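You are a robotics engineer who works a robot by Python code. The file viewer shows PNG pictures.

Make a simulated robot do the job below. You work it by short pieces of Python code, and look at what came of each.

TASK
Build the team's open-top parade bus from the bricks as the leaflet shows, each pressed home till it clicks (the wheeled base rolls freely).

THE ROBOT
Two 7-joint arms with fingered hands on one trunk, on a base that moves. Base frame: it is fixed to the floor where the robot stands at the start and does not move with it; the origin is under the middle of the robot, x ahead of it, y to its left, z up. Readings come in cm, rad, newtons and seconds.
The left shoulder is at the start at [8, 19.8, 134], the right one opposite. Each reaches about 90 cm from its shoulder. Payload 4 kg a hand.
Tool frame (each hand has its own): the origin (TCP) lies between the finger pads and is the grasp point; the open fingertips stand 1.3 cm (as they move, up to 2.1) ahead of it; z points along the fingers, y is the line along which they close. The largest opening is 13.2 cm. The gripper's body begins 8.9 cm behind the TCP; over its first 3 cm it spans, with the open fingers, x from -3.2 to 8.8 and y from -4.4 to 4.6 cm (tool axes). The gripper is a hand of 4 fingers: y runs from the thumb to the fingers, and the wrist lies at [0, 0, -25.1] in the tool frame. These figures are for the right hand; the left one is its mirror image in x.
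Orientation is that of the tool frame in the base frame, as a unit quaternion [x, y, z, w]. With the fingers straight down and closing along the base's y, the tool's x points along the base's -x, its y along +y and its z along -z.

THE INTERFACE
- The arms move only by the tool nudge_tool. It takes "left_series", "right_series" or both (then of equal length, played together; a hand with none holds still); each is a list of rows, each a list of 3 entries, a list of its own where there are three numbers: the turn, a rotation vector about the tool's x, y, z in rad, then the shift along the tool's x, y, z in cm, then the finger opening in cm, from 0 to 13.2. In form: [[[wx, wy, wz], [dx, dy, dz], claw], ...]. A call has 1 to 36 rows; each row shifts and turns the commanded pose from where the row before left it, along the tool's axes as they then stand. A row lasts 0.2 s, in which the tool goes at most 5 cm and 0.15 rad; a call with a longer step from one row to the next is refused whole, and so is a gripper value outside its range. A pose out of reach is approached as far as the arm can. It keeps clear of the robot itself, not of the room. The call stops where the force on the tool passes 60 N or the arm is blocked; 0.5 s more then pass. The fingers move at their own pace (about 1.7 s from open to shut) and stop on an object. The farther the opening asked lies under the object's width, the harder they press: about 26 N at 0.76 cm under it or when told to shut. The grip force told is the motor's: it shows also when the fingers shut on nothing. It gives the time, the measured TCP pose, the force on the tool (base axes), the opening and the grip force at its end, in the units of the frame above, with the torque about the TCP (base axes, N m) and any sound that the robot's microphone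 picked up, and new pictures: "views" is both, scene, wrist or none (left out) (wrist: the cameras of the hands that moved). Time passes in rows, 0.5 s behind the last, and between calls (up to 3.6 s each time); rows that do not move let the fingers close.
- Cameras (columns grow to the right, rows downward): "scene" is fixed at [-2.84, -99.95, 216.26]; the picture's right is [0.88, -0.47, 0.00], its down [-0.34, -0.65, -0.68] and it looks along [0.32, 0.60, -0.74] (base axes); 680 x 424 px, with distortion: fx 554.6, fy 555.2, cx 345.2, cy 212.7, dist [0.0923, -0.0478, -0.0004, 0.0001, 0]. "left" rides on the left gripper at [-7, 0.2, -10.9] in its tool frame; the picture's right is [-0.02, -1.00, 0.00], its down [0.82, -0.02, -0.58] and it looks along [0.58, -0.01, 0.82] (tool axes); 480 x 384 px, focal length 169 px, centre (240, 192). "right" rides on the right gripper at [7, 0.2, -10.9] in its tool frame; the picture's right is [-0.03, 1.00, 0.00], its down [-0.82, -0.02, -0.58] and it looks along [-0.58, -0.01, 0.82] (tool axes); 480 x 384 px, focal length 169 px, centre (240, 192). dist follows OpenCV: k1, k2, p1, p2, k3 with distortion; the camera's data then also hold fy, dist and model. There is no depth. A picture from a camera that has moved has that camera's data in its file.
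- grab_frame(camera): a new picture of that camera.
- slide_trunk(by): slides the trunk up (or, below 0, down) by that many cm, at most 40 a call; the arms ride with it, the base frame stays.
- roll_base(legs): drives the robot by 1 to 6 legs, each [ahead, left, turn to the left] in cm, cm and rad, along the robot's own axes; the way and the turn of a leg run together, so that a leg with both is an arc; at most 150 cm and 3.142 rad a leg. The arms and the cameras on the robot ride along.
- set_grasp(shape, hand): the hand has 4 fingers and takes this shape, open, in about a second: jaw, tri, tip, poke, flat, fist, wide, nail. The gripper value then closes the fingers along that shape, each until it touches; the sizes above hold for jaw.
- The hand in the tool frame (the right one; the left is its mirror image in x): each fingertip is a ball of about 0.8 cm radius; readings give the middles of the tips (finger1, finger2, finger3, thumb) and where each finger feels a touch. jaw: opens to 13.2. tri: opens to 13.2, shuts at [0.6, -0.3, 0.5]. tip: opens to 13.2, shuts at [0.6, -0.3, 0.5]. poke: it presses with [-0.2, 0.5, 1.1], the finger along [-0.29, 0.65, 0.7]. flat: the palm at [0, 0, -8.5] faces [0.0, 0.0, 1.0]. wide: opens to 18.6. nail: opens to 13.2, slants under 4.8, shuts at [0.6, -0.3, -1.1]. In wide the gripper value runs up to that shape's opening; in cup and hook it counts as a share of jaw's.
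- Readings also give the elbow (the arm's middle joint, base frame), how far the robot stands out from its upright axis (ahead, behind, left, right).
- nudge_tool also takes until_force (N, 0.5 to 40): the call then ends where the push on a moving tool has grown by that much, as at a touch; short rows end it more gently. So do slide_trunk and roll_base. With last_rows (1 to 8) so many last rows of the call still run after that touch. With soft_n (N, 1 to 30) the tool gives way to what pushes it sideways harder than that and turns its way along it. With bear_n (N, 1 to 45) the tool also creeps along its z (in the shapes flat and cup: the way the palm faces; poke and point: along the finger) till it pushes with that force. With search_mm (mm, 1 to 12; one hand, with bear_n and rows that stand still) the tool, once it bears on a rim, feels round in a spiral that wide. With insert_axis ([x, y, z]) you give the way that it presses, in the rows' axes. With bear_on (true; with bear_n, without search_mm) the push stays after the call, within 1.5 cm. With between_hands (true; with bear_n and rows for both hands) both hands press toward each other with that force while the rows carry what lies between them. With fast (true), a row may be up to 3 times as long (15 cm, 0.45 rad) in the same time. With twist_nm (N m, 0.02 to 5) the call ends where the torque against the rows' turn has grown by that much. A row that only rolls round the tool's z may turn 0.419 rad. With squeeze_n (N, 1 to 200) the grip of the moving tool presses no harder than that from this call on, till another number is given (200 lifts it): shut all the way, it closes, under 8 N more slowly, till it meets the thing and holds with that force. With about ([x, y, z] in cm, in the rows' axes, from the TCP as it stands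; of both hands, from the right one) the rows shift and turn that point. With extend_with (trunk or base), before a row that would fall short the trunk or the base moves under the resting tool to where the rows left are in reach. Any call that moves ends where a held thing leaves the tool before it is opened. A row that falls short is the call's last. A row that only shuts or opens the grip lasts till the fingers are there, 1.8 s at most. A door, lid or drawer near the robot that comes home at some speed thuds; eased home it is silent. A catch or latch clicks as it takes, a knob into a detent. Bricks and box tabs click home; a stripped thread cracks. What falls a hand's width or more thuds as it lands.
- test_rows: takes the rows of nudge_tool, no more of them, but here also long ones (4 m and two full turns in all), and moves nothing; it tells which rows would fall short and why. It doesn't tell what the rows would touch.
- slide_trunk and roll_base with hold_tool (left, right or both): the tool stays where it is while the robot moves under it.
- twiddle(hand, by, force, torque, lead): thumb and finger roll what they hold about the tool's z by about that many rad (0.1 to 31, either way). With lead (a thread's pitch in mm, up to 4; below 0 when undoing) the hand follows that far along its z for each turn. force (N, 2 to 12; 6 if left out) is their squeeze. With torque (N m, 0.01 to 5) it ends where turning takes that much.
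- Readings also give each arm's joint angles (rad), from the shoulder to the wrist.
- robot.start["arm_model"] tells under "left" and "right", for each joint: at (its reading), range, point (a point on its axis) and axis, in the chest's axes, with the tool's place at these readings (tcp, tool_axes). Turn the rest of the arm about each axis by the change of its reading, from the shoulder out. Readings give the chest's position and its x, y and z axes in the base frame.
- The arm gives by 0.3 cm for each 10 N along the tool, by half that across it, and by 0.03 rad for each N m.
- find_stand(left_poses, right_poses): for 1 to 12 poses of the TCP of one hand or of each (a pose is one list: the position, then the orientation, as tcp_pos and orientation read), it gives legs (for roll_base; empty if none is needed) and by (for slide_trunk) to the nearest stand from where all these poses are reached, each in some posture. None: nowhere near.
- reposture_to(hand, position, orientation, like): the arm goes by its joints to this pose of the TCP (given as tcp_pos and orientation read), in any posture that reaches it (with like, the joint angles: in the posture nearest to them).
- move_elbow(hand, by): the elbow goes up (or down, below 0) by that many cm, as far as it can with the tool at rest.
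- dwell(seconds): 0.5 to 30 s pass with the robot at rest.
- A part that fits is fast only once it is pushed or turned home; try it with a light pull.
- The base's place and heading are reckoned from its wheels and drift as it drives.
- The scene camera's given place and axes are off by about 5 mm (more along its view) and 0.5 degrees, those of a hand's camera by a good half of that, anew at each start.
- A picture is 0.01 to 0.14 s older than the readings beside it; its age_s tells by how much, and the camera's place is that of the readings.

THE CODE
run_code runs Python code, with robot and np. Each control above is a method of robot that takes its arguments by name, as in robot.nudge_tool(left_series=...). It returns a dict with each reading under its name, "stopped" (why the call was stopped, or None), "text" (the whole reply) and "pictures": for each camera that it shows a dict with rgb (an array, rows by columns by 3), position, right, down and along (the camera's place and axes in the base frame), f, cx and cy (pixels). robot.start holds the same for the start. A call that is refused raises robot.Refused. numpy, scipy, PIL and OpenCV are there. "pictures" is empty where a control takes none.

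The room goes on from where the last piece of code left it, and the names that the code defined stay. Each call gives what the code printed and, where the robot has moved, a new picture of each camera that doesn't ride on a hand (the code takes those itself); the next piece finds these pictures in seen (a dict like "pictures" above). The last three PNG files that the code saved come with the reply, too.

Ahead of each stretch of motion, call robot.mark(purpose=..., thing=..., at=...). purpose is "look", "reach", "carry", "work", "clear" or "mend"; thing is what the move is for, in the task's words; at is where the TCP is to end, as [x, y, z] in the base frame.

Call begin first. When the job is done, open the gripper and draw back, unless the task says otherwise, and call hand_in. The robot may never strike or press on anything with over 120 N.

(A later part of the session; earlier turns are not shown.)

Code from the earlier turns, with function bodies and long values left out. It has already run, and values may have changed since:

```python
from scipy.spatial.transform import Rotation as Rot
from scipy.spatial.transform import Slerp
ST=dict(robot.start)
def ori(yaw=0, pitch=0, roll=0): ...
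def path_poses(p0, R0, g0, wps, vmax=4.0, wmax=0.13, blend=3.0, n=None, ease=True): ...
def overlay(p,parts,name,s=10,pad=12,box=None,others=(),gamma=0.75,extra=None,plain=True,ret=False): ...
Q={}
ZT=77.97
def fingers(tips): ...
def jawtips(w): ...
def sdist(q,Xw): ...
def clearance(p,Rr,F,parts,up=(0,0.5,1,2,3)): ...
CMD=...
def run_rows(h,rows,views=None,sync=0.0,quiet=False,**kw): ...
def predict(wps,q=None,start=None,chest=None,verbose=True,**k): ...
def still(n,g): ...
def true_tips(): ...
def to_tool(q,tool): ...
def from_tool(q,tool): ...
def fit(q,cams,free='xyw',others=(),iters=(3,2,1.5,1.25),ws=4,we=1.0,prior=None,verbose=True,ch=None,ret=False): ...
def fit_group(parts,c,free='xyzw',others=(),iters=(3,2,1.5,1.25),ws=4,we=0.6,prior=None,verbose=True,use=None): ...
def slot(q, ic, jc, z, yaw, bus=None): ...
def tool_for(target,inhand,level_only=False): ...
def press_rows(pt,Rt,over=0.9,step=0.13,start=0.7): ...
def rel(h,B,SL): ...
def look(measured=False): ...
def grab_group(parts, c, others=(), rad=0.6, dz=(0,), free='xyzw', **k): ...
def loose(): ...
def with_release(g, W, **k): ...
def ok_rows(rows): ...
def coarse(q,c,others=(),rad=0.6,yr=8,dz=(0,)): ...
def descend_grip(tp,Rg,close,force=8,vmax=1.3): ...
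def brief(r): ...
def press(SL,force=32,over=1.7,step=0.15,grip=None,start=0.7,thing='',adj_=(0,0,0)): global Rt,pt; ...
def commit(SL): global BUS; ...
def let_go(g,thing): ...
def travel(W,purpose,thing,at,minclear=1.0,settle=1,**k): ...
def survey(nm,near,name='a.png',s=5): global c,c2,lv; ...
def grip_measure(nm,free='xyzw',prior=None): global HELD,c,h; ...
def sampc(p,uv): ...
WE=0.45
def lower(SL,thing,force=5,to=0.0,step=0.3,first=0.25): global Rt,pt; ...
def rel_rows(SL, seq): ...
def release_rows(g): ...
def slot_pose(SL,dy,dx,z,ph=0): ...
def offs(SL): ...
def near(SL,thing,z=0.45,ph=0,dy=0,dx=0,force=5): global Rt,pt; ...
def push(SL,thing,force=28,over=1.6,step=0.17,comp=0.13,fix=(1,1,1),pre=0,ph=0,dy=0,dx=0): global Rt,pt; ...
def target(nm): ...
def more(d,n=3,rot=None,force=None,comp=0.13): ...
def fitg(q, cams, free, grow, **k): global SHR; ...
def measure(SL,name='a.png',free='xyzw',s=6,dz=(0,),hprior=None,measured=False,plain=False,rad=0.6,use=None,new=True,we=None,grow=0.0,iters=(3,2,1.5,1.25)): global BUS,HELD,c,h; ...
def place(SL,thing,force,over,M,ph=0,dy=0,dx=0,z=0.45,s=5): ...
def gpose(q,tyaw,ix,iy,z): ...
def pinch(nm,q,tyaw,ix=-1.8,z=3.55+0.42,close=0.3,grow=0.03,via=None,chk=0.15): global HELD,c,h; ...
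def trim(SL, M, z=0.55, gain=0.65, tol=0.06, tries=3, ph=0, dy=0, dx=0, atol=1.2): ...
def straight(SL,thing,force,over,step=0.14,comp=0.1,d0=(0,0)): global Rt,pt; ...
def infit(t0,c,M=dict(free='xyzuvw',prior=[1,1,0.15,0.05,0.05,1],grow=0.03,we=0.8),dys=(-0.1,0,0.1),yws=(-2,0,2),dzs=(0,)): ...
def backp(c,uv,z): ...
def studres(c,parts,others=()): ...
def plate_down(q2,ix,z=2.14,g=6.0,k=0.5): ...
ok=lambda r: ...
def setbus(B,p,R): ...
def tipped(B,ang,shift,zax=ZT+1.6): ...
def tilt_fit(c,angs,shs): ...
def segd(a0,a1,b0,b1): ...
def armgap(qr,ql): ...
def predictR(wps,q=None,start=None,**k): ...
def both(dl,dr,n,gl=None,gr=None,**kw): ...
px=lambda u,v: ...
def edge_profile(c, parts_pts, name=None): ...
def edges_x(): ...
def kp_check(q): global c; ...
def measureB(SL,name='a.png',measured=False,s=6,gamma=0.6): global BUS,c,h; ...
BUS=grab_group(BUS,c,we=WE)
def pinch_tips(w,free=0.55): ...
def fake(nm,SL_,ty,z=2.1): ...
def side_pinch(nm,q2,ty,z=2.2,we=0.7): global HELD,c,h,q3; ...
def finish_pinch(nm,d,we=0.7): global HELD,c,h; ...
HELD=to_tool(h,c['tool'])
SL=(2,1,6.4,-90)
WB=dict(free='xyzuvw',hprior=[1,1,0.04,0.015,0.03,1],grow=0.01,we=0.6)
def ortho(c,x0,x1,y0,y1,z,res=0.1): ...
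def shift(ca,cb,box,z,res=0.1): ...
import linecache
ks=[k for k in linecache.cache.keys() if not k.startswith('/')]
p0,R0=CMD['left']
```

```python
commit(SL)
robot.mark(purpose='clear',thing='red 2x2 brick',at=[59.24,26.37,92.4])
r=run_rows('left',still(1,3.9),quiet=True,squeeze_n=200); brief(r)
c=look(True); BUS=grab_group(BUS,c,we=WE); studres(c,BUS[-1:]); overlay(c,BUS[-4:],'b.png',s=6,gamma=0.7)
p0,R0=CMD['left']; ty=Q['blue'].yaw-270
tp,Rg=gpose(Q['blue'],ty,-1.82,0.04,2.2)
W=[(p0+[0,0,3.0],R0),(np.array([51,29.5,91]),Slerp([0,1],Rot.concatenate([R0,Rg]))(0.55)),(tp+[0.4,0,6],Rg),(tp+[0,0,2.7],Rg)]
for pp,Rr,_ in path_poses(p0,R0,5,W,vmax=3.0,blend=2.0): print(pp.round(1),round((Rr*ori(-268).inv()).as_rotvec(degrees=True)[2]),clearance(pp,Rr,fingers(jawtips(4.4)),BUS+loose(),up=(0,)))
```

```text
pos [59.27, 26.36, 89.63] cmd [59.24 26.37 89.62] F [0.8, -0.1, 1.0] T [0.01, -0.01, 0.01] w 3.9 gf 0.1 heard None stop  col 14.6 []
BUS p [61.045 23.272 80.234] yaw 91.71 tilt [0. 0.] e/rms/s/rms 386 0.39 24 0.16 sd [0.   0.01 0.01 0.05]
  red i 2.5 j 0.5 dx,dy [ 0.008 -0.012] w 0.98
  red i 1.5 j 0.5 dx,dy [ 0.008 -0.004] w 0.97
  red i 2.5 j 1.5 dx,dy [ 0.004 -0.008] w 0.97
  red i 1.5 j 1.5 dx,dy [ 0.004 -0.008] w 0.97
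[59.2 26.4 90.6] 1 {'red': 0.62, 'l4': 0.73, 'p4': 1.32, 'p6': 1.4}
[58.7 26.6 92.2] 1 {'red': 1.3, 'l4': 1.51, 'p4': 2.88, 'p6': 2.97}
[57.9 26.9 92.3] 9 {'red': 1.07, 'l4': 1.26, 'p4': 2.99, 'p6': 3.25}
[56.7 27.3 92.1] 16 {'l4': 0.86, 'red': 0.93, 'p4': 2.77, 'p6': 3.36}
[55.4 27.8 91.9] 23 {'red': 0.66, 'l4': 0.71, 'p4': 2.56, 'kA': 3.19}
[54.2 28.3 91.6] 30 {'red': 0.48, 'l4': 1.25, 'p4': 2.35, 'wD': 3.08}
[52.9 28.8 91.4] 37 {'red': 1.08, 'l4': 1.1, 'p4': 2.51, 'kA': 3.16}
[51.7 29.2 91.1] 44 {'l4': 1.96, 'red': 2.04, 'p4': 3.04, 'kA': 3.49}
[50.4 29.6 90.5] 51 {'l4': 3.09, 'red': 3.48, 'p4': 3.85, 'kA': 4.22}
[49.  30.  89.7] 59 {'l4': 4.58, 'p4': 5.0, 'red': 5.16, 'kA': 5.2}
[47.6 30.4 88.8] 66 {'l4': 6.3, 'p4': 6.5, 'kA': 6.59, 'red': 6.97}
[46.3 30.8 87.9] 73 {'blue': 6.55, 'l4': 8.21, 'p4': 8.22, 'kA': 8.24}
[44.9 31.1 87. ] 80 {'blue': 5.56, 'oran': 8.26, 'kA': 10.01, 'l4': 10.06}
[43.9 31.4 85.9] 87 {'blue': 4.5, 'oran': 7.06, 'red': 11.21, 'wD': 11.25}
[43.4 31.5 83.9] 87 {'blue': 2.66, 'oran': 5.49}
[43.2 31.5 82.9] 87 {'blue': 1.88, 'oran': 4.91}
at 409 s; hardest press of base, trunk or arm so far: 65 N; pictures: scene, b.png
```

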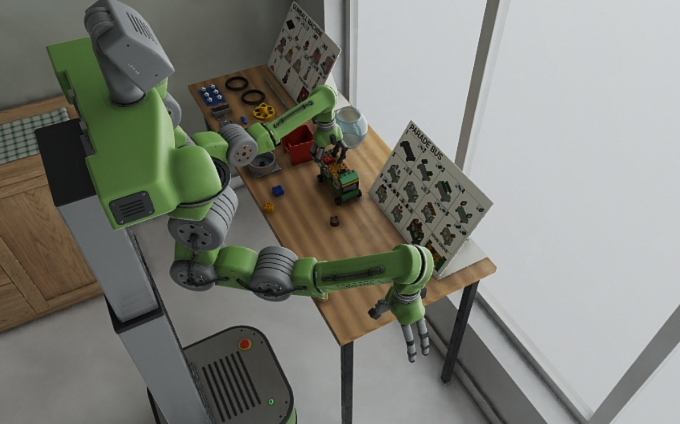

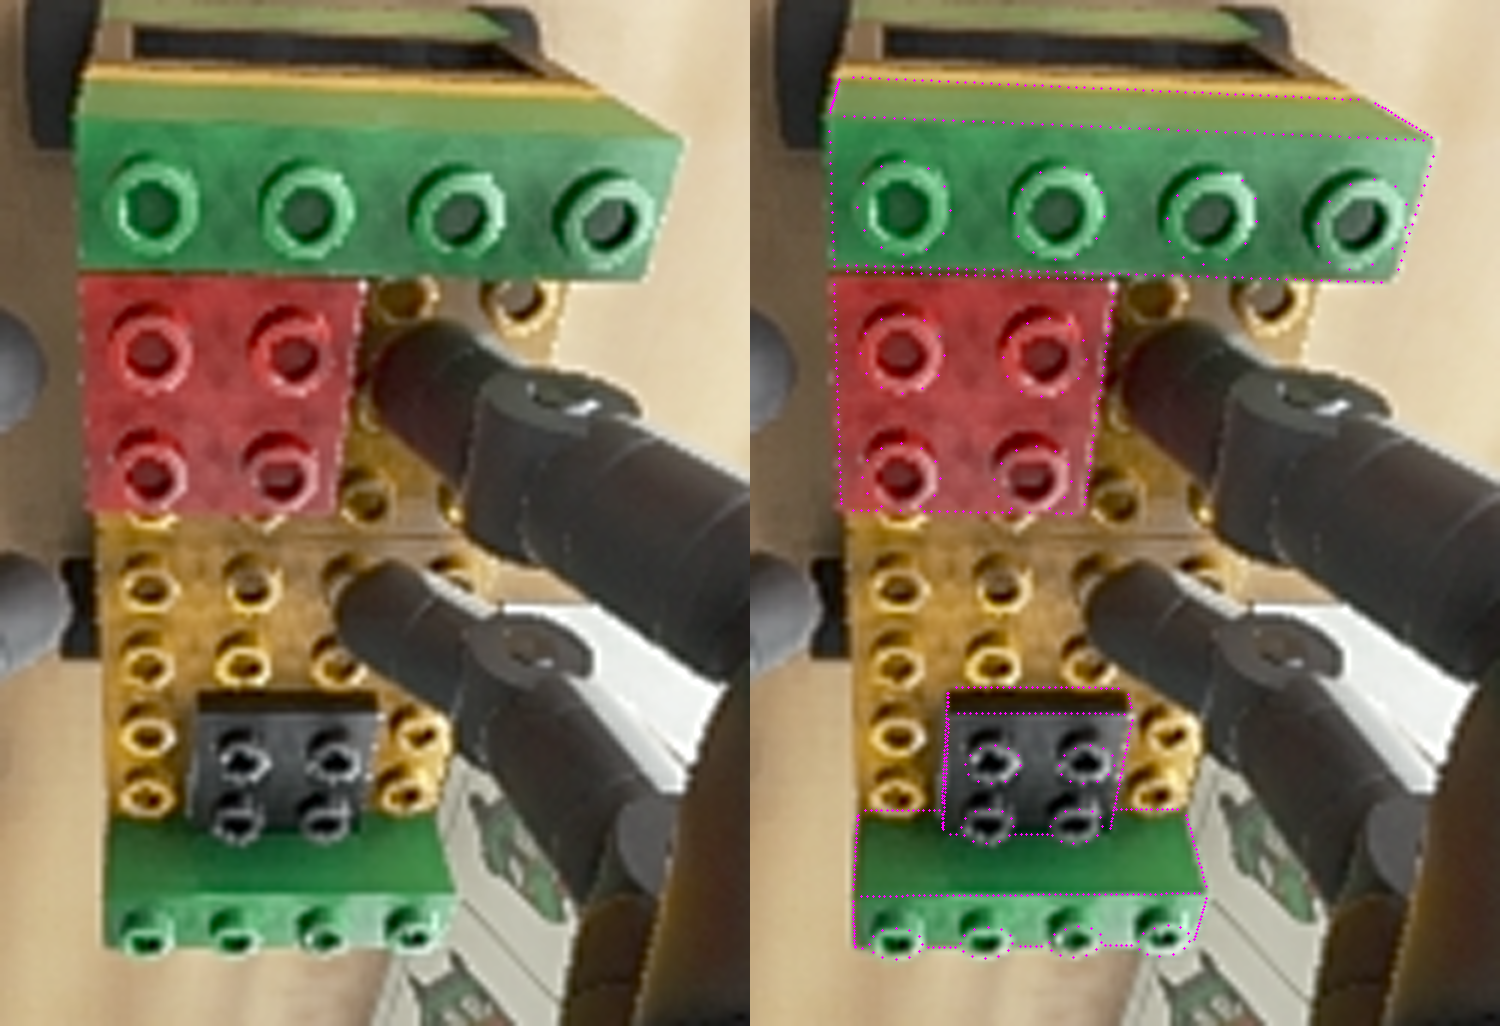

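```python
W=[(p0+[0,0,3.8],R0),(np.array([51,29.5,92.5]),Slerp([0,1],Rot.concatenate([R0,Rg]))(0.55)),(tp+[0.4,0,6.5],Rg),(tp+[0,0,2.7],Rg)]
print(min(min(clearance(pp,Rr,fingers(jawtips(4.4)),BUS+loose(),up=(0,)).values()) for pp,Rr,_ in path_poses(p0,R0,5,W,vmax=3.0,blend=2.0)[1:]))
r=travel(W,'reach','blue 2x2 brick',tp,grip=(4.4,3),vmax=3.0,blend=2.0,minclear=2.0)
c=look(); q2=fit(coarse(Q['blue'],c,rad=0.6,yr=6),[c],'xyzw',prior=[1,1,0.15,1]); print(to_tool(q2,c['tool']).p.round(2))
qo=fit(coarse(Q['oran'],c,rad=0.6,yr=10),[c],'xyzw',prior=[1,1,0.15,1]); overlay(c,[q2,qo],'a.png',s=5,pad=20)
```

```text
1.72
q [ 0.32 -0.48  1.24  0.9   0.68 -2.04 -1.24] min column clearance 3.9 err 0.000 max dq 0.12
pos [43.1, 31.43, 82.75] cmd [43.19 31.46 82.83] F [-0.4, 0.2, 0.1] T [-0.01, -0.03, 0.02] w 4.41 gf 0.1 heard None stop  col 3.9 []
blue p [41.406 31.257 78.035] yaw 89.19 tilt [0. 0.] grow 0.012 e/rms/s/rms 111 0.25 4 0.17 sd [0.04 0.01 0.11 0.39]
[-1.78  0.23  4.8 ]
oran p [35.521 25.441 77.962] yaw 16.52 tilt [0. 0.] grow 0.019 e/rms/s/rms 74 0.36 4 0.13 sd [0.01 0.03 0.07 0.32]
at 413 s; hardest press of base, trunk or arm so far: 65 N; pictures: scene, a.png
```

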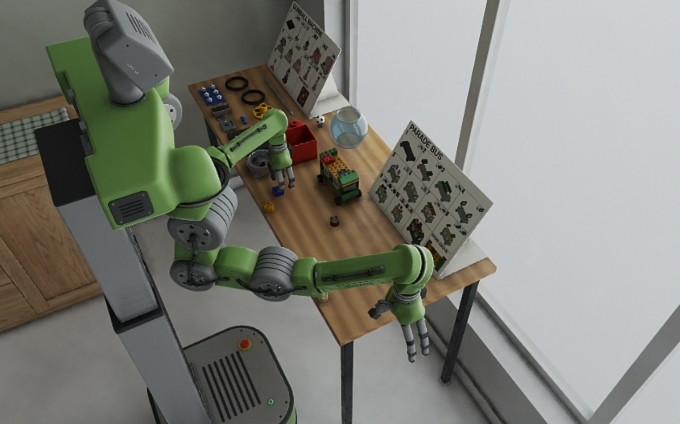

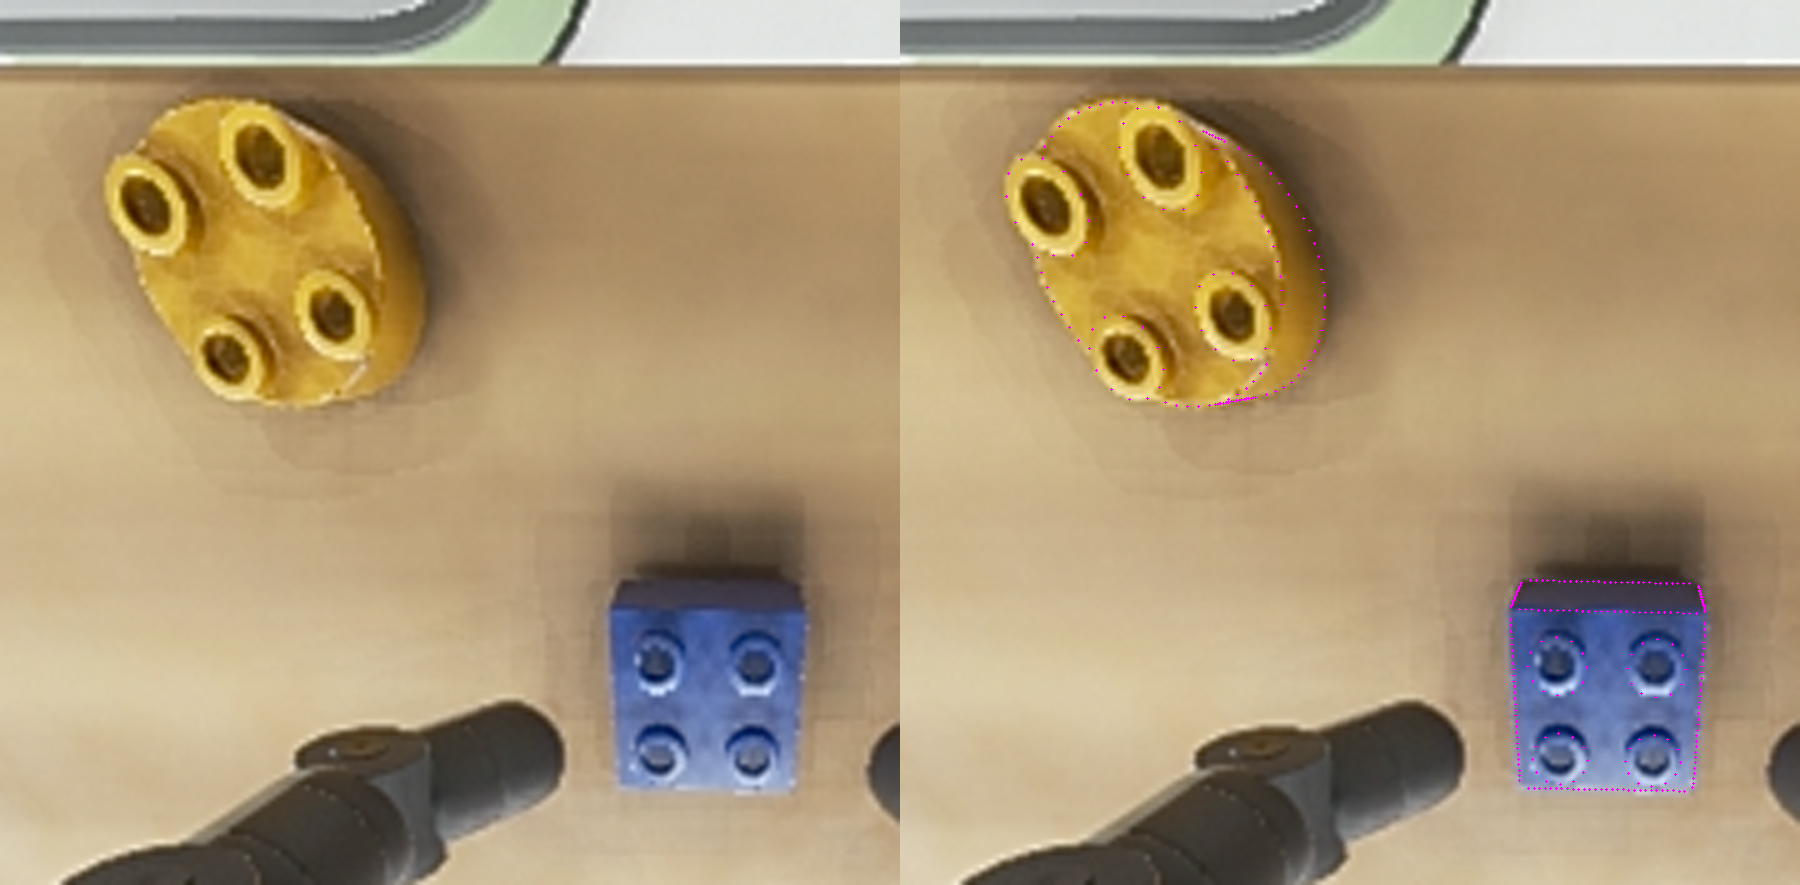

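```python
Q['oran'].p[:2]=qo.p[:2]; Q['oran'].R=qo.R
q2.p[2]=ZT+0.02
print(side_pinch('blue',q2,q2.yaw-270))
```

```text
pos [43.13, 31.21, 79.94] cmd [43.23 31.27 80.19] F [-0.4, 0.2, -0.1] T [-0.06, 0.01, 0.0] w 4.41 gf 0.0 heard None stop  col 4.4 []
blue p [41.368 31.239 78.255] yaw 89.17 tilt [0. 0.] grow -0.002 e/rms/s/rms 104 0.16 4 0.11 sd [0.03 0.01 0.07 0.35]
   before closing [-1.86  0.06  1.94] table by readings 1.97
False
at 414 s; hardest press of base, trunk or arm so far: 65 N; pictures: scene
```

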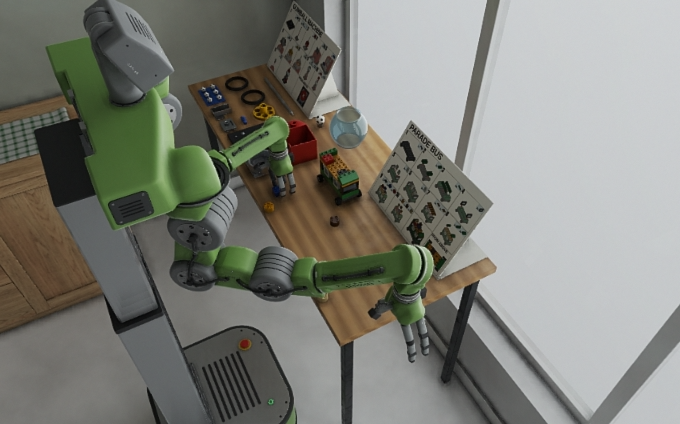

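```python
finish_pinch('blue',[-0.04,0,-0.2]); print(ST['left_fingertips'],ST.get('left_grip_force'))
```

```text
pos [42.99, 31.11, 80.4] cmd [43.19 31.27 80.39] F [0.2, -0.3, -0.3] T [-0.03, 0.01, -0.01] w 2.35 gf 0.0 heard None stop  col 4.3 []
[[-1.81, 2.26, 0.51], [1.84, 1.41, 0.59], [1.78, -1.38, 0.55], [-1.8, -2.37, 0.47]]
blue p [41.446 31.253 78.272] yaw 89.19 tilt [-0.29  0.42] grow -0.010 e/rms/s/rms 88 0.17 4 0.18 sd [0.06 0.03 0.11 0.97 0.66 0.54]
   in hand [-1.74  0.04  2.12]
[[-1.81, 2.26, 0.51], [1.84, 1.41, 0.59], [1.78, -1.38, 0.55], [-1.8, -2.37, 0.47]] None
at 416 s; hardest press of base, trunk or arm so far: 65 N; pictures: scene, b.png
```

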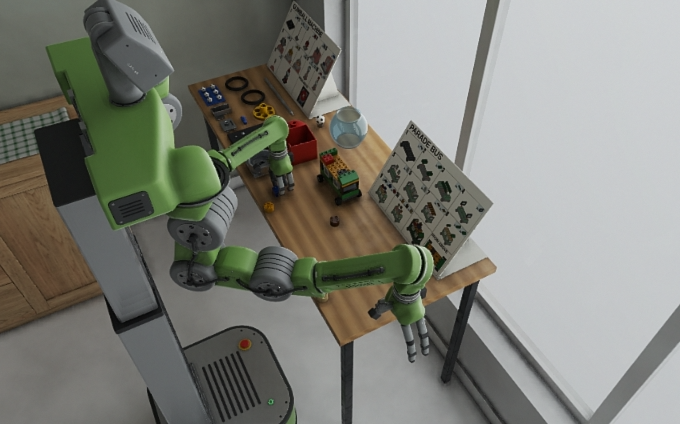

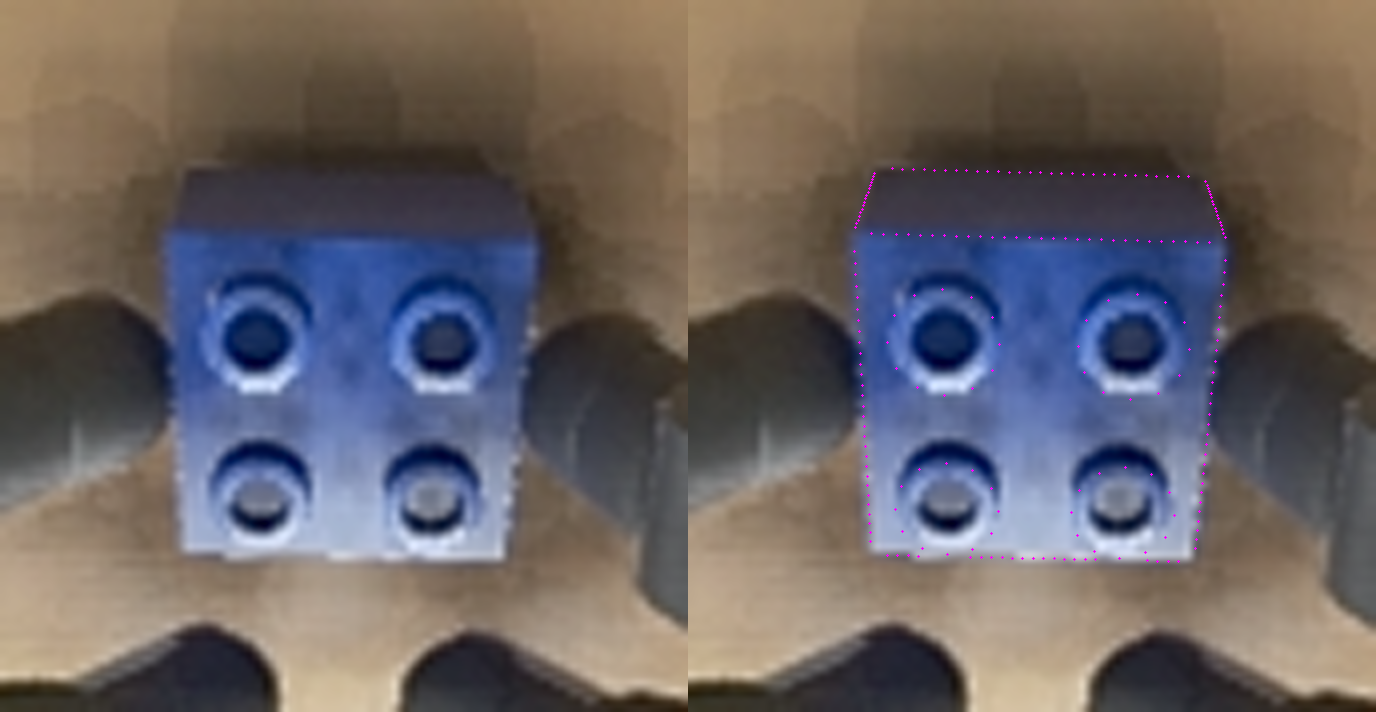

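```python
r=run_rows('left',still(1,0),quiet=True); brief(r); print(r['left_fingertips'])
c=look(); t=HELD.copy(); t.p=np.array([-1.76,0.05,2.08])
h=infit(t,c,M=dict(free='xyzuvw',prior=[1,1,0.08,0.03,0.03,1],grow=0.01,we=0.7)); HELD=to_tool(h,c['tool']); print('   in hand',HELD.p.round(2))
overlay(c,[h],'b.png',s=8,pad=20)
SL=(4,3,6.4,0)
pt,Rt=slot_pose(SL,0,0,0); print(pt,(Rt*ori(-178).inv()).as_rotvec(degrees=True))
print('closed',clearance(pt,Rt,fingers(ST['left_fingertips']),BUS,up=(-0.15,0,0.5,1,2)),'open',clearance(pt,Rt,fingers(jawtips(3.9)),BUS,up=(0,0.5,1,2)))
```

```text
pos [42.99, 31.11, 80.4] cmd [43.19 31.27 80.39] F [-0.6, -0.1, -0.6] T [0.02, -0.01, 0.01] w 1.89 gf 26.0 heard None stop  col 4.3 []
   touch [[-1.83, 1.62, 0.41], None, None, [-1.89, -1.62, 0.46]]
[[-1.81, 2.09, 0.38], [1.75, 0.36, 0.42], [1.78, -0.58, 0.43], [-1.81, -2.05, 0.48]]
blue p [41.479 31.197 78.301] yaw 88.97 tilt [-0.14  0.73] grow -0.007 e/rms/s/rms 75 0.12 4 0.1 sd [0.05 0.04 0.07 0.94 0.76 0.42]
   in hand [-1.71  0.1   2.09]
[64.30497085 25.04816164 89.6793312 ] [ 0.72130056  0.17725993 -0.07204784]
closed {'p4': 0.27, 'p6': 0.33, 'kp': 0.68, 'red': 0.69} open {'kp': 0.2, 'p6': 0.28, 'p4': 0.36, 'red': 0.69}
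at 416 s; hardest press of base, trunk or arm so far: 65 N; pictures: scene, b.png
```

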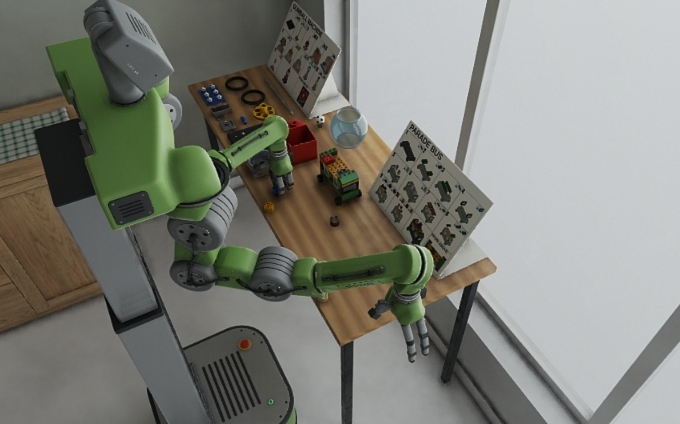

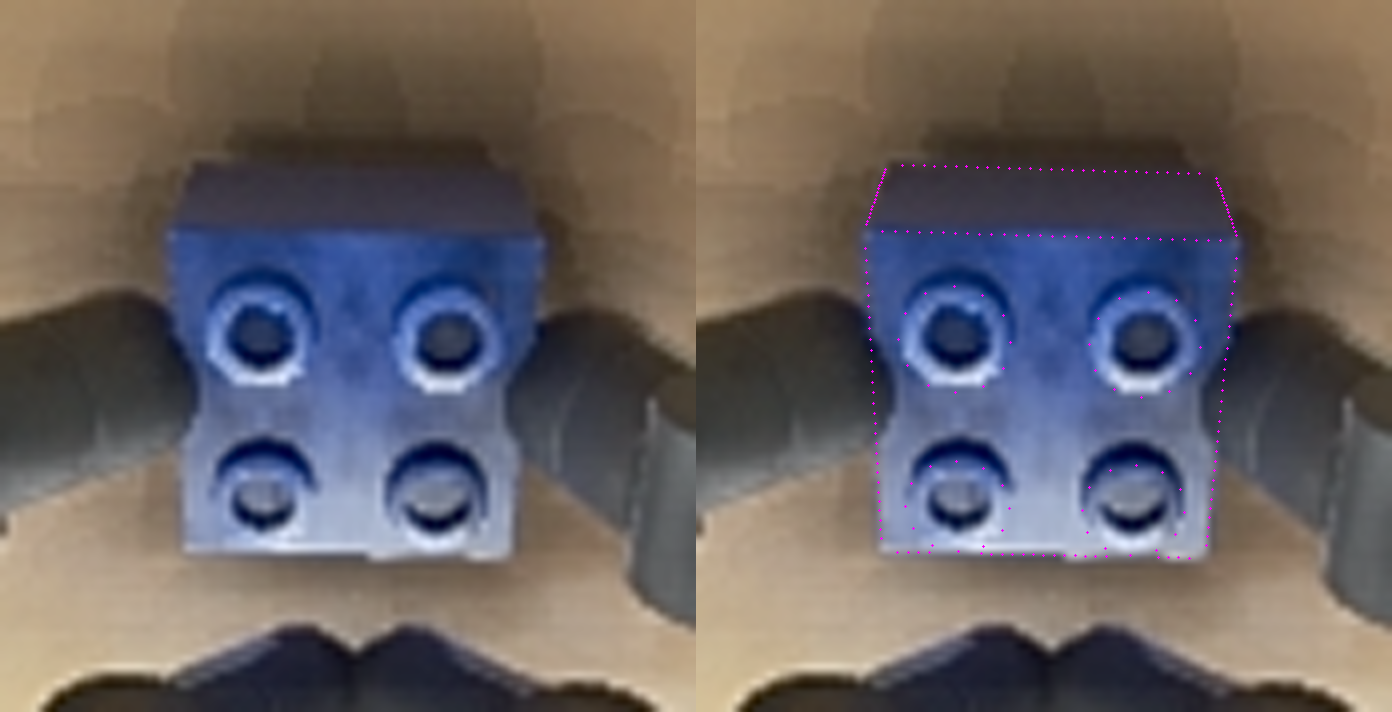

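```python
pt,Rt=slot_pose(SL,-0.3,0.45,0); p0,R0=CMD['left']
W=[(p0+[0.3,0,2.5],R0),(np.array([52,28,93.5]),Rt),(pt+[0,0,5.4],Rt),(pt+[0,0,1.3],Rt)]
for pp,Rr,_ in path_poses(p0,R0,5,W,vmax=3.0,blend=2.0)[4:]:
    hh=from_tool(HELD,(pp,Rr)); K=hh.W([[a,b,0] for a in(-1.6,0,1.6) for b in(-1.6,0,1.6)]); print(pp.round(1),min(clearance(pp,Rr,fingers(ST['left_fingertips']),BUS,up=(0,)).values(),default=9),round(min(sdist(b,K).min() for b in BUS),2))
r=travel(W,'carry','blue 2x2 brick',slot_pose(SL,0,0,0)[0],vmax=3.0,blend=2.0,settle=0,minclear=2.0)
WB=dict(free='xyzuvw',hprior=[1,1,0.04,0.015,0.02,1],grow=0.01,we=0.6)
measure(SL,'a.png',**WB)
```

```text
[48.9 29.2 89.6] 6.16 8.87
[50.6 28.5 91.7] 4.82 7.21
[52.5 27.9 93.4] 3.97 5.58
[55.1 27.2 93.9] 2.9 3.58
[57.8 26.5 94.2] 3.02 2.27
[60.4 25.9 94.5] 3.33 2.49
[63.1 25.2 94.9] 3.69 2.83
[64.7 24.8 93.9] 3.37 2.19
[64.8 24.8 92. ] 1.98 0.65
[64.8 24.8 91. ] 1.39 0.54
q [ 0.08  0.6   0.7   0.31  0.63 -1.97 -0.98] min column clearance 4.4 err 0.000 max dq 0.16
pos [64.68, 24.61, 90.77] cmd [64.74 24.72 90.92] F [-0.7, 0.6, 0.5] T [0.02, -0.03, 0.02] w 1.88 gf 26.6 heard None stop  col 19.9 []
   touch [[-1.8, 1.64, 0.44], None, None, [-1.84, -1.62, 0.39]]
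blue p [63.02  24.556 88.836] yaw 91.63 tilt [0.4  0.69] grow -0.009 e/rms/s/rms 88 0.17 4 0.12 sd [0.03 0.03 0.04 0.85 0.61 0.37]
   in hand [-1.72  0.13  2.09] moved [-0.01  0.03 -0.  ]
BUS p [61.126 23.253 80.364] yaw 91.67 tilt [0. 0.] e/rms/s/rms 397 0.46 24 0.25 sd [0.   0.   0.01 0.05]
off slot (base axes)  [ 0.342 -0.343  1.112] rot [-0.69  0.4  -0.04]
at 420 s; hardest press of base, trunk or arm so far: 65 N; pictures: scene, a.png
```

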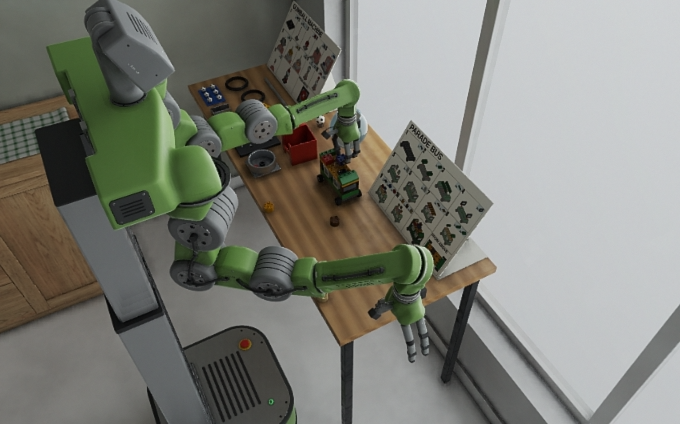

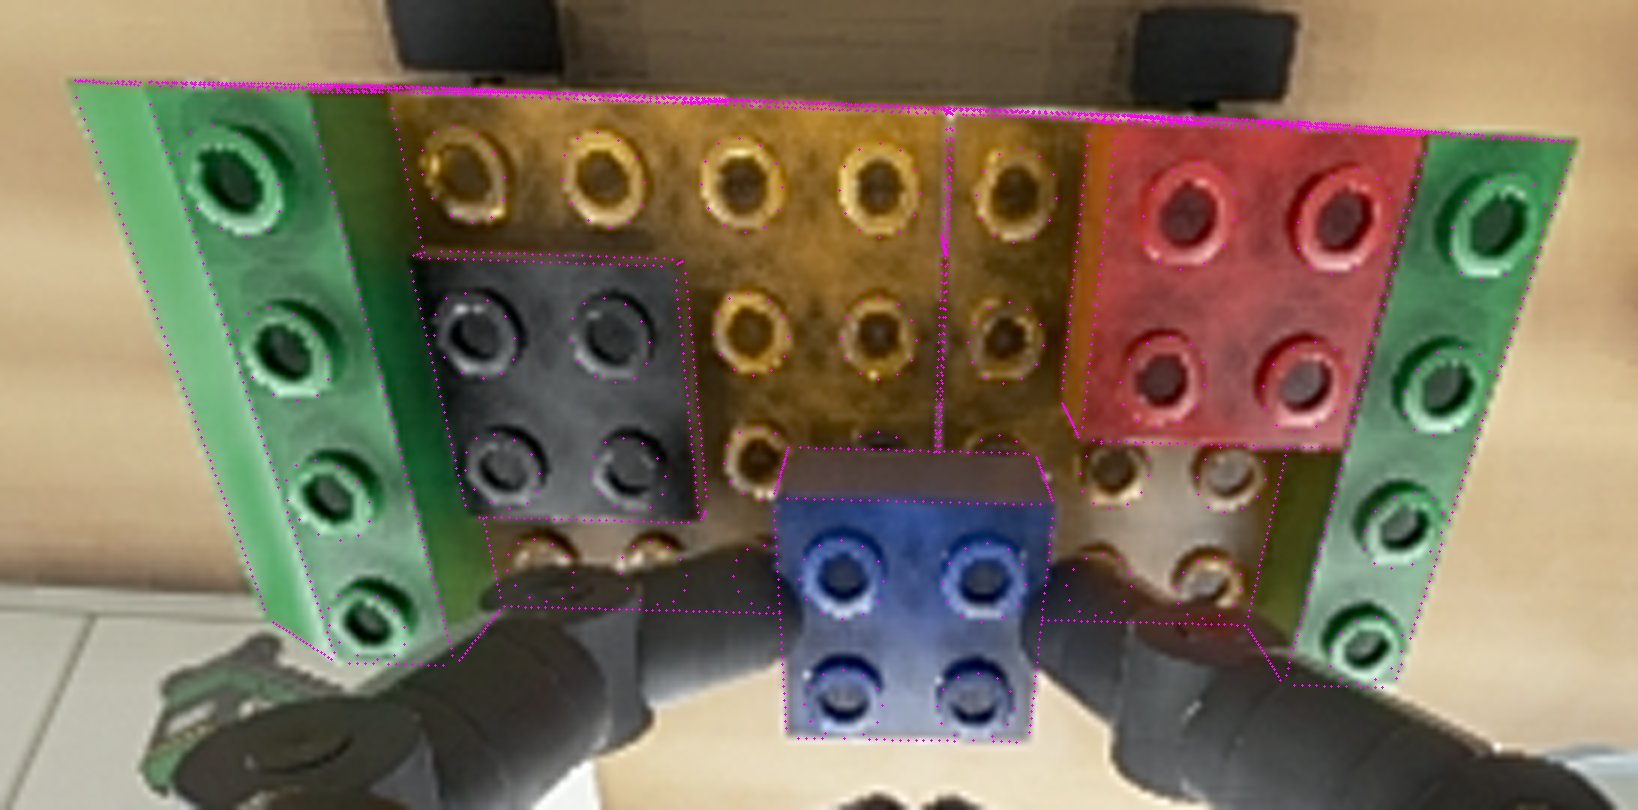

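```python
rows=rel_rows(SL,[(-0.2,0.2,0.88,0),(-0.07,0.06,0.7,0),(-0.01,0.0,0.6,0)])
r=run_rows('left',rows,quiet=True,until_force=3); brief(r)
measure(SL,'a.png',**WB)
```

```text
pos [64.29, 24.98, 90.27] cmd [64.38 25.02 90.42] F [-0.5, 0.5, -0.4] T [0.0, -0.02, -0.05] w 1.88 gf 25.8 heard None stop  col 19.4 []
   touch [[-1.8, 1.63, 0.29], None, None, [-1.86, -1.62, 0.33]]
blue p [62.672 24.897 88.329] yaw 91.68 tilt [ 0.08 -0.17] grow -0.012 e/rms/s/rms 84 0.12 4 0.13 sd [0.03 0.03 0.04 0.74 0.62 0.36]
   in hand [-1.72  0.12  2.08] moved [-0.01 -0.01 -0.01]
BUS p [61.117 23.28  80.366] yaw 91.69 tilt [0. 0.] e/rms/s/rms 413 0.48 23 0.33 sd [0.01 0.   0.01 0.06]
off slot (base axes)  [ 0.003 -0.03   0.603] rot [ 0.17  0.08 -0.01]
at 421 s; hardest press of base, trunk or arm so far: 65 N; pictures: scene, a.png
```

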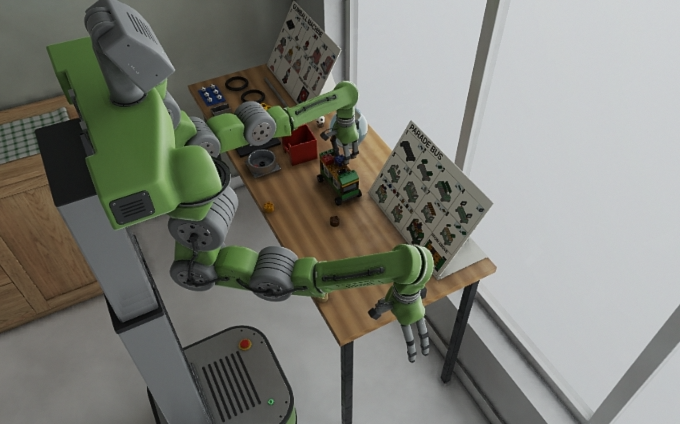

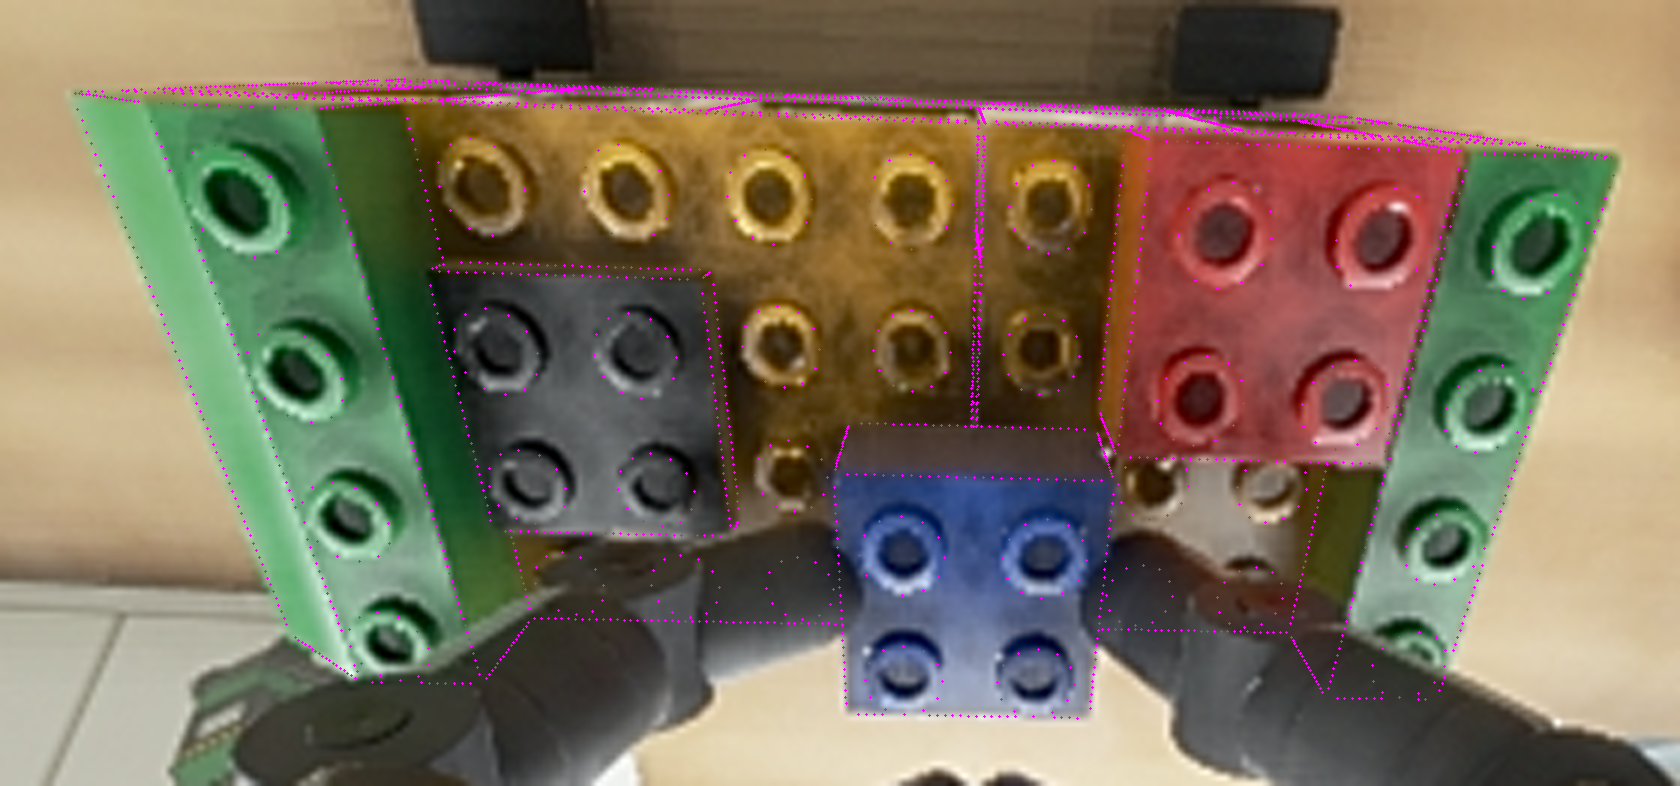

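```python
r=straight(SL,'blue 2x2 brick',force=22,over=1.3,step=0.15,comp=0.24,d0=(0,0.01))
WB['hprior']=[1,1,0.15,0.02,0.03,1]
measure(SL,measured=True,**WB)
```

```text
seat z 89.82
pos [64.31, 24.84, 89.55] cmd [64.05 25.   88.52] F [0.4, 0.1, 19.3] T [0.02, 0.34, 0.01] w 1.97 gf 26.0 heard click stop  col 19.6 []
   touch [[-1.82, 1.67, 0.38], None, None, [-1.74, -1.5, 0.42]]
blue p [62.633 24.701 87.576] yaw 91.63 tilt [0.39 0.02] grow 0.000 e/rms/s/rms 84 0.16 4 0.16 sd [0.05 0.03 0.09 0.83 0.69 0.42]
   in hand [-1.69  0.12  1.97] moved [ 0.04  0.   -0.11]
BUS p [61.098 23.054 80.233] yaw 91.67 tilt [0. 0.] e/rms/s/rms 402 0.43 21 0.31 sd [0.   0.   0.01 0.05]
off slot (base axes)  [-0.018  0.001 -0.016] rot [-0.02  0.39 -0.04]
at 424 s; hardest press of base, trunk or arm so far: 65 N; pictures: scene, a.png
```

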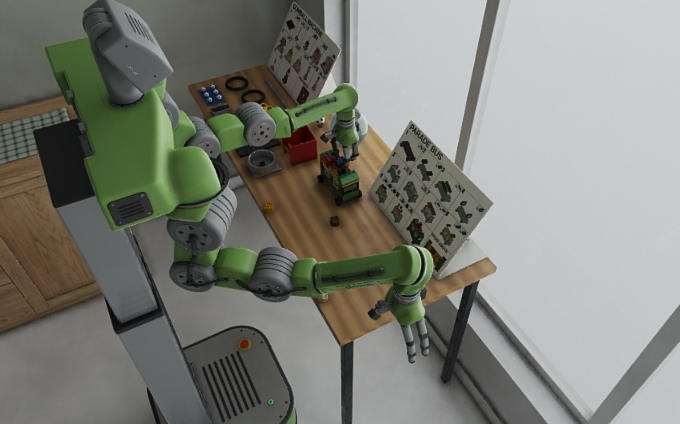

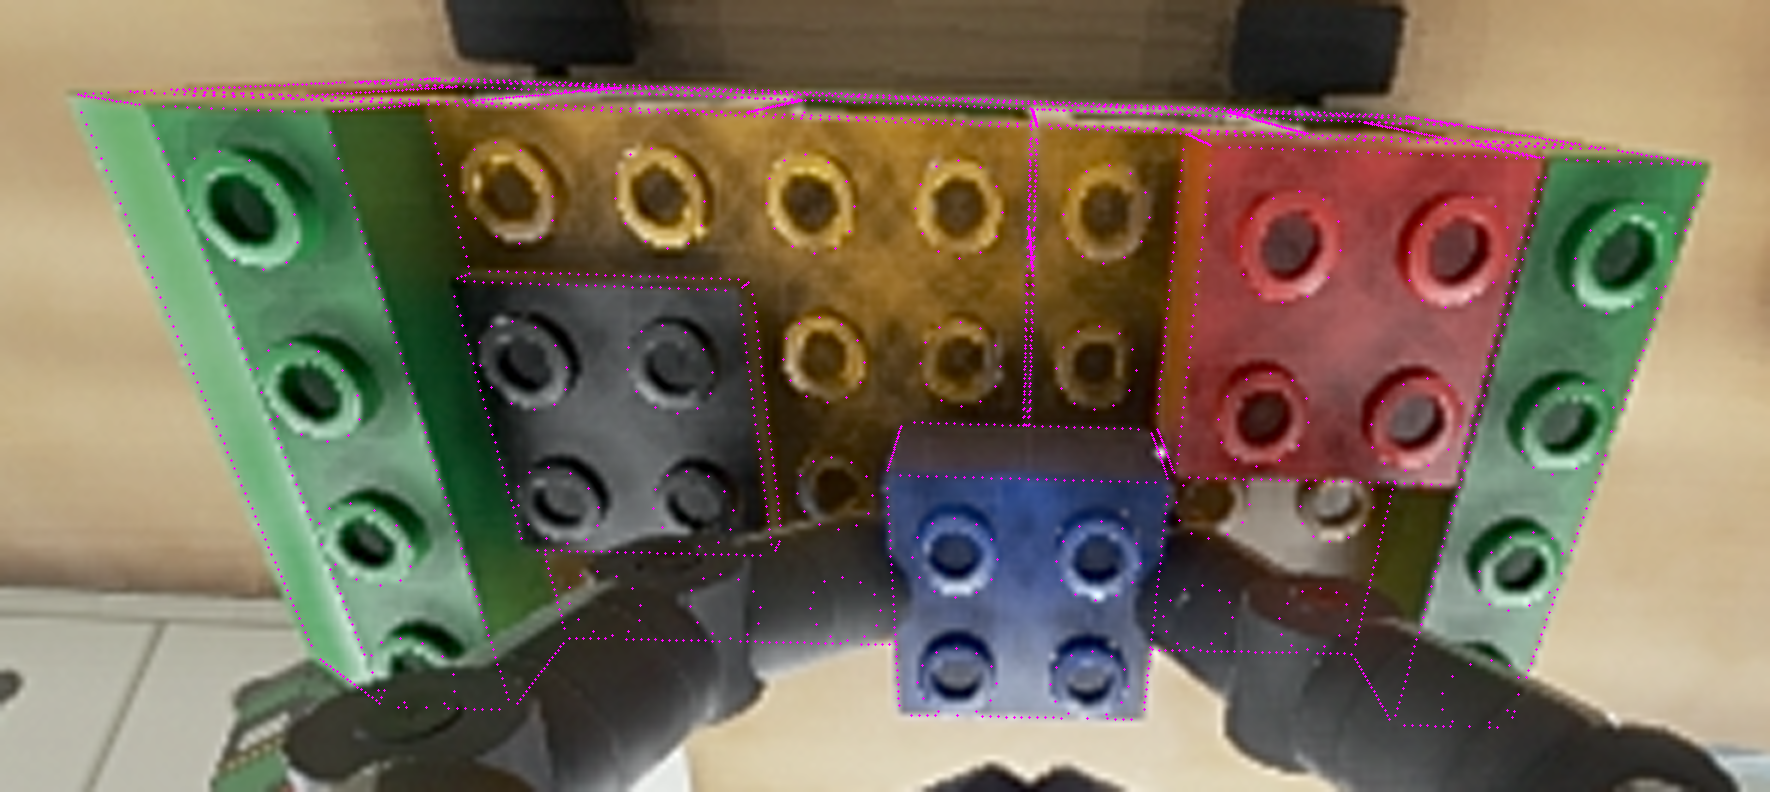

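```python
commit(SL)
def lean_pose(q,ty,lean,hz=1.62,iy=0.06):
    # camera pair's tips on the part's sides, hz over its bottom; the spare pair raised by the lean
    Rg=ori(ty)*Rot.from_euler('y',lean,degrees=True)
    return q.p+[0,0,hz]-Rg.apply([-1.8,iy,0.45]),Rg
to_=slot(Q['oran'],7,2,7.04,0)
def ptips(a=2.07,f=0.47): return [[-1.8,a,0.43],[1.8,f,0.43],[1.8,-f,0.43],[-1.82,-a,0.45]]
print(ori(-268).apply([1,0,0]),(ori(-268)*Rot.from_euler('y',10,degrees=True)).apply([1,0,0]))
for lean in (0,8,12,15,20):
    pp,Rg=lean_pose(to_,-268.3,lean)
    print(lean,pp.round(2),'closed',clearance(pp,Rg,fingers(ptips()),BUS,up=(-0.15,0,0.5,1,2)))
    print('    opening',[clearance(pp,Rg,fingers(ptips(a,f)),BUS,up=(0,0.5,1,2)) for a,f in ((2.3,0.9),(2.4,1.6),(2.6,2.3),(2.75,2.75))])
p0,R0=np.array(ST['left_tcp_pos']),CMD['left'][1]
for ty in (Q['oran'].yaw-270,Q['oran'].yaw-180):
  for lean in (0,12,15):
    tp,Rg=lean_pose(Q['oran'],ty,lean); print('ty %.0f lean'%ty,lean,tp.round(1),end=' ')
    W=[(p0+[0,0,3.8],R0),(np.array([52,25,92]),Slerp([0,1],Rot.concatenate([R0,Rg]))(0.55)),(tp+[5,0,4.5],Rg),(tp+[0,0,2.7],Rg),(tp,Rg)]; q_,mn=predict(W,start=(p0,R0))
```

```text
[ 0.0348995  -0.99939083  0.        ] [ 0.03436929 -0.98420783  0.17364818]
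0 [61.3  18.06 90.3 ] closed {'slope': -0.38, 'kp': 0.63, 'p6': 0.88, 'kB': 1.52}
    opening [{'slope': -0.27, 'kp': 0.87, 'p6': 1.03, 'kB': 1.67}, {'slope': -0.27, 'kp': 0.94, 'p6': 1.04, 'wA': 1.67}, {'slope': -0.27, 'p6': 1.03, 'kp': 1.07, 'kB': 1.67}, {'slope': -0.27, 'p6': 1.03, 'kp': 1.17, 'kB': 1.67}]
8 [61.3  18.14 90.55] closed {'slope': -0.03, 'kp': 0.63, 'p6': 0.89, 'wA': 1.52}
    opening [{'slope': 0.01, 'kp': 0.87, 'p6': 1.03, 'wA': 1.67}, {'slope': 0.1, 'kp': 0.94, 'p6': 1.03, 'wA': 1.67}, {'slope': 0.0, 'p6': 1.04, 'kp': 1.07, 'wA': 1.67}, {'slope': 0.04, 'p6': 1.05, 'kp': 1.17, 'wA': 1.68}]
12 [61.3  18.19 90.67] closed {'slope': 0.05, 'kp': 0.63, 'p6': 0.89, 'wA': 1.52}
    opening [{'slope': 0.12, 'kp': 0.87, 'p6': 1.03, 'wA': 1.67}, {'slope': 0.29, 'kp': 0.94, 'p6': 1.03, 'wA': 1.67}, {'slope': 0.12, 'p6': 1.04, 'kp': 1.07, 'wA': 1.67}, {'slope': 0.15, 'p6': 1.05, 'kp': 1.17, 'wA': 1.68}]
15 [61.3  18.24 90.75] closed {'slope': 0.14, 'kp': 0.63, 'p6': 0.89, 'wA': 1.52}
    opening [{'slope': 0.24, 'kp': 0.87, 'p6': 1.03, 'wA': 1.66}, {'slope': 0.38, 'kp': 0.94, 'p6': 1.03, 'wA': 1.66}, {'slope': 0.23, 'p6': 1.04, 'kp': 1.07, 'wA': 1.67}, {'slope': 0.26, 'p6': 1.05, 'kp': 1.17, 'wA': 1.68}]
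20 [61.3  18.32 90.89] closed {'slope': 0.33, 'kp': 0.63, 'p6': 0.89, 'wA': 1.52}
    opening [{'slope': 0.45, 'kp': 0.87, 'p6': 1.03, 'wA': 1.66}, {'slope': 0.57, 'kp': 0.93, 'p6': 1.03, 'wA': 1.66}, {'slope': 0.45, 'p6': 1.04, 'kp': 1.07, 'wA': 1.67}, {'slope': 0.47, 'p6': 1.05, 'kp': 1.17, 'wA': 1.68}]
ty -253 lean 0 [36.1 23.7 80. ] q [ 0.14 -0.74  1.1   1.28  0.67 -2.01 -2.33] min column clearance -0.2 err 0.000 max dq 0.14
ty -253 lean 12 [36.1 23.9 80.4] q [ 0.33 -0.75  1.09  1.29  0.88 -2.01 -2.5 ] min column clearance 0.3 err 0.000 max dq 0.15
ty -253 lean 15 [36.  23.9 80.5] q [ 0.38 -0.74  1.08  1.28  0.94 -2.03 -2.54] min column clearance 0.5 err 0.000 max dq 0.15
ty -163 lean 0 [37.2 26.  80. ] q [ 0.21 -0.82  1.38  0.97  0.59 -1.86 -0.91] min column clearance -0.8 err 0.000 max dq 0.21
ty -163 lean 12 [37.1 26.  80.4] q [ 0.2  -0.99  1.28  1.25  0.46 -1.6  -1.  ] min column clearance -2.2 err 0.000 max dq 0.25
ty -163 lean 15 [37.1 26.  80.5] q [ 0.19 -1.02  1.25  1.31  0.42 -1.52 -1.03] min column clearance -2.5 err 0.000 max dq 0.26
at 424 s; hardest press of base, trunk or arm so far: 65 N; pictures: none, as the robot has not moved
```

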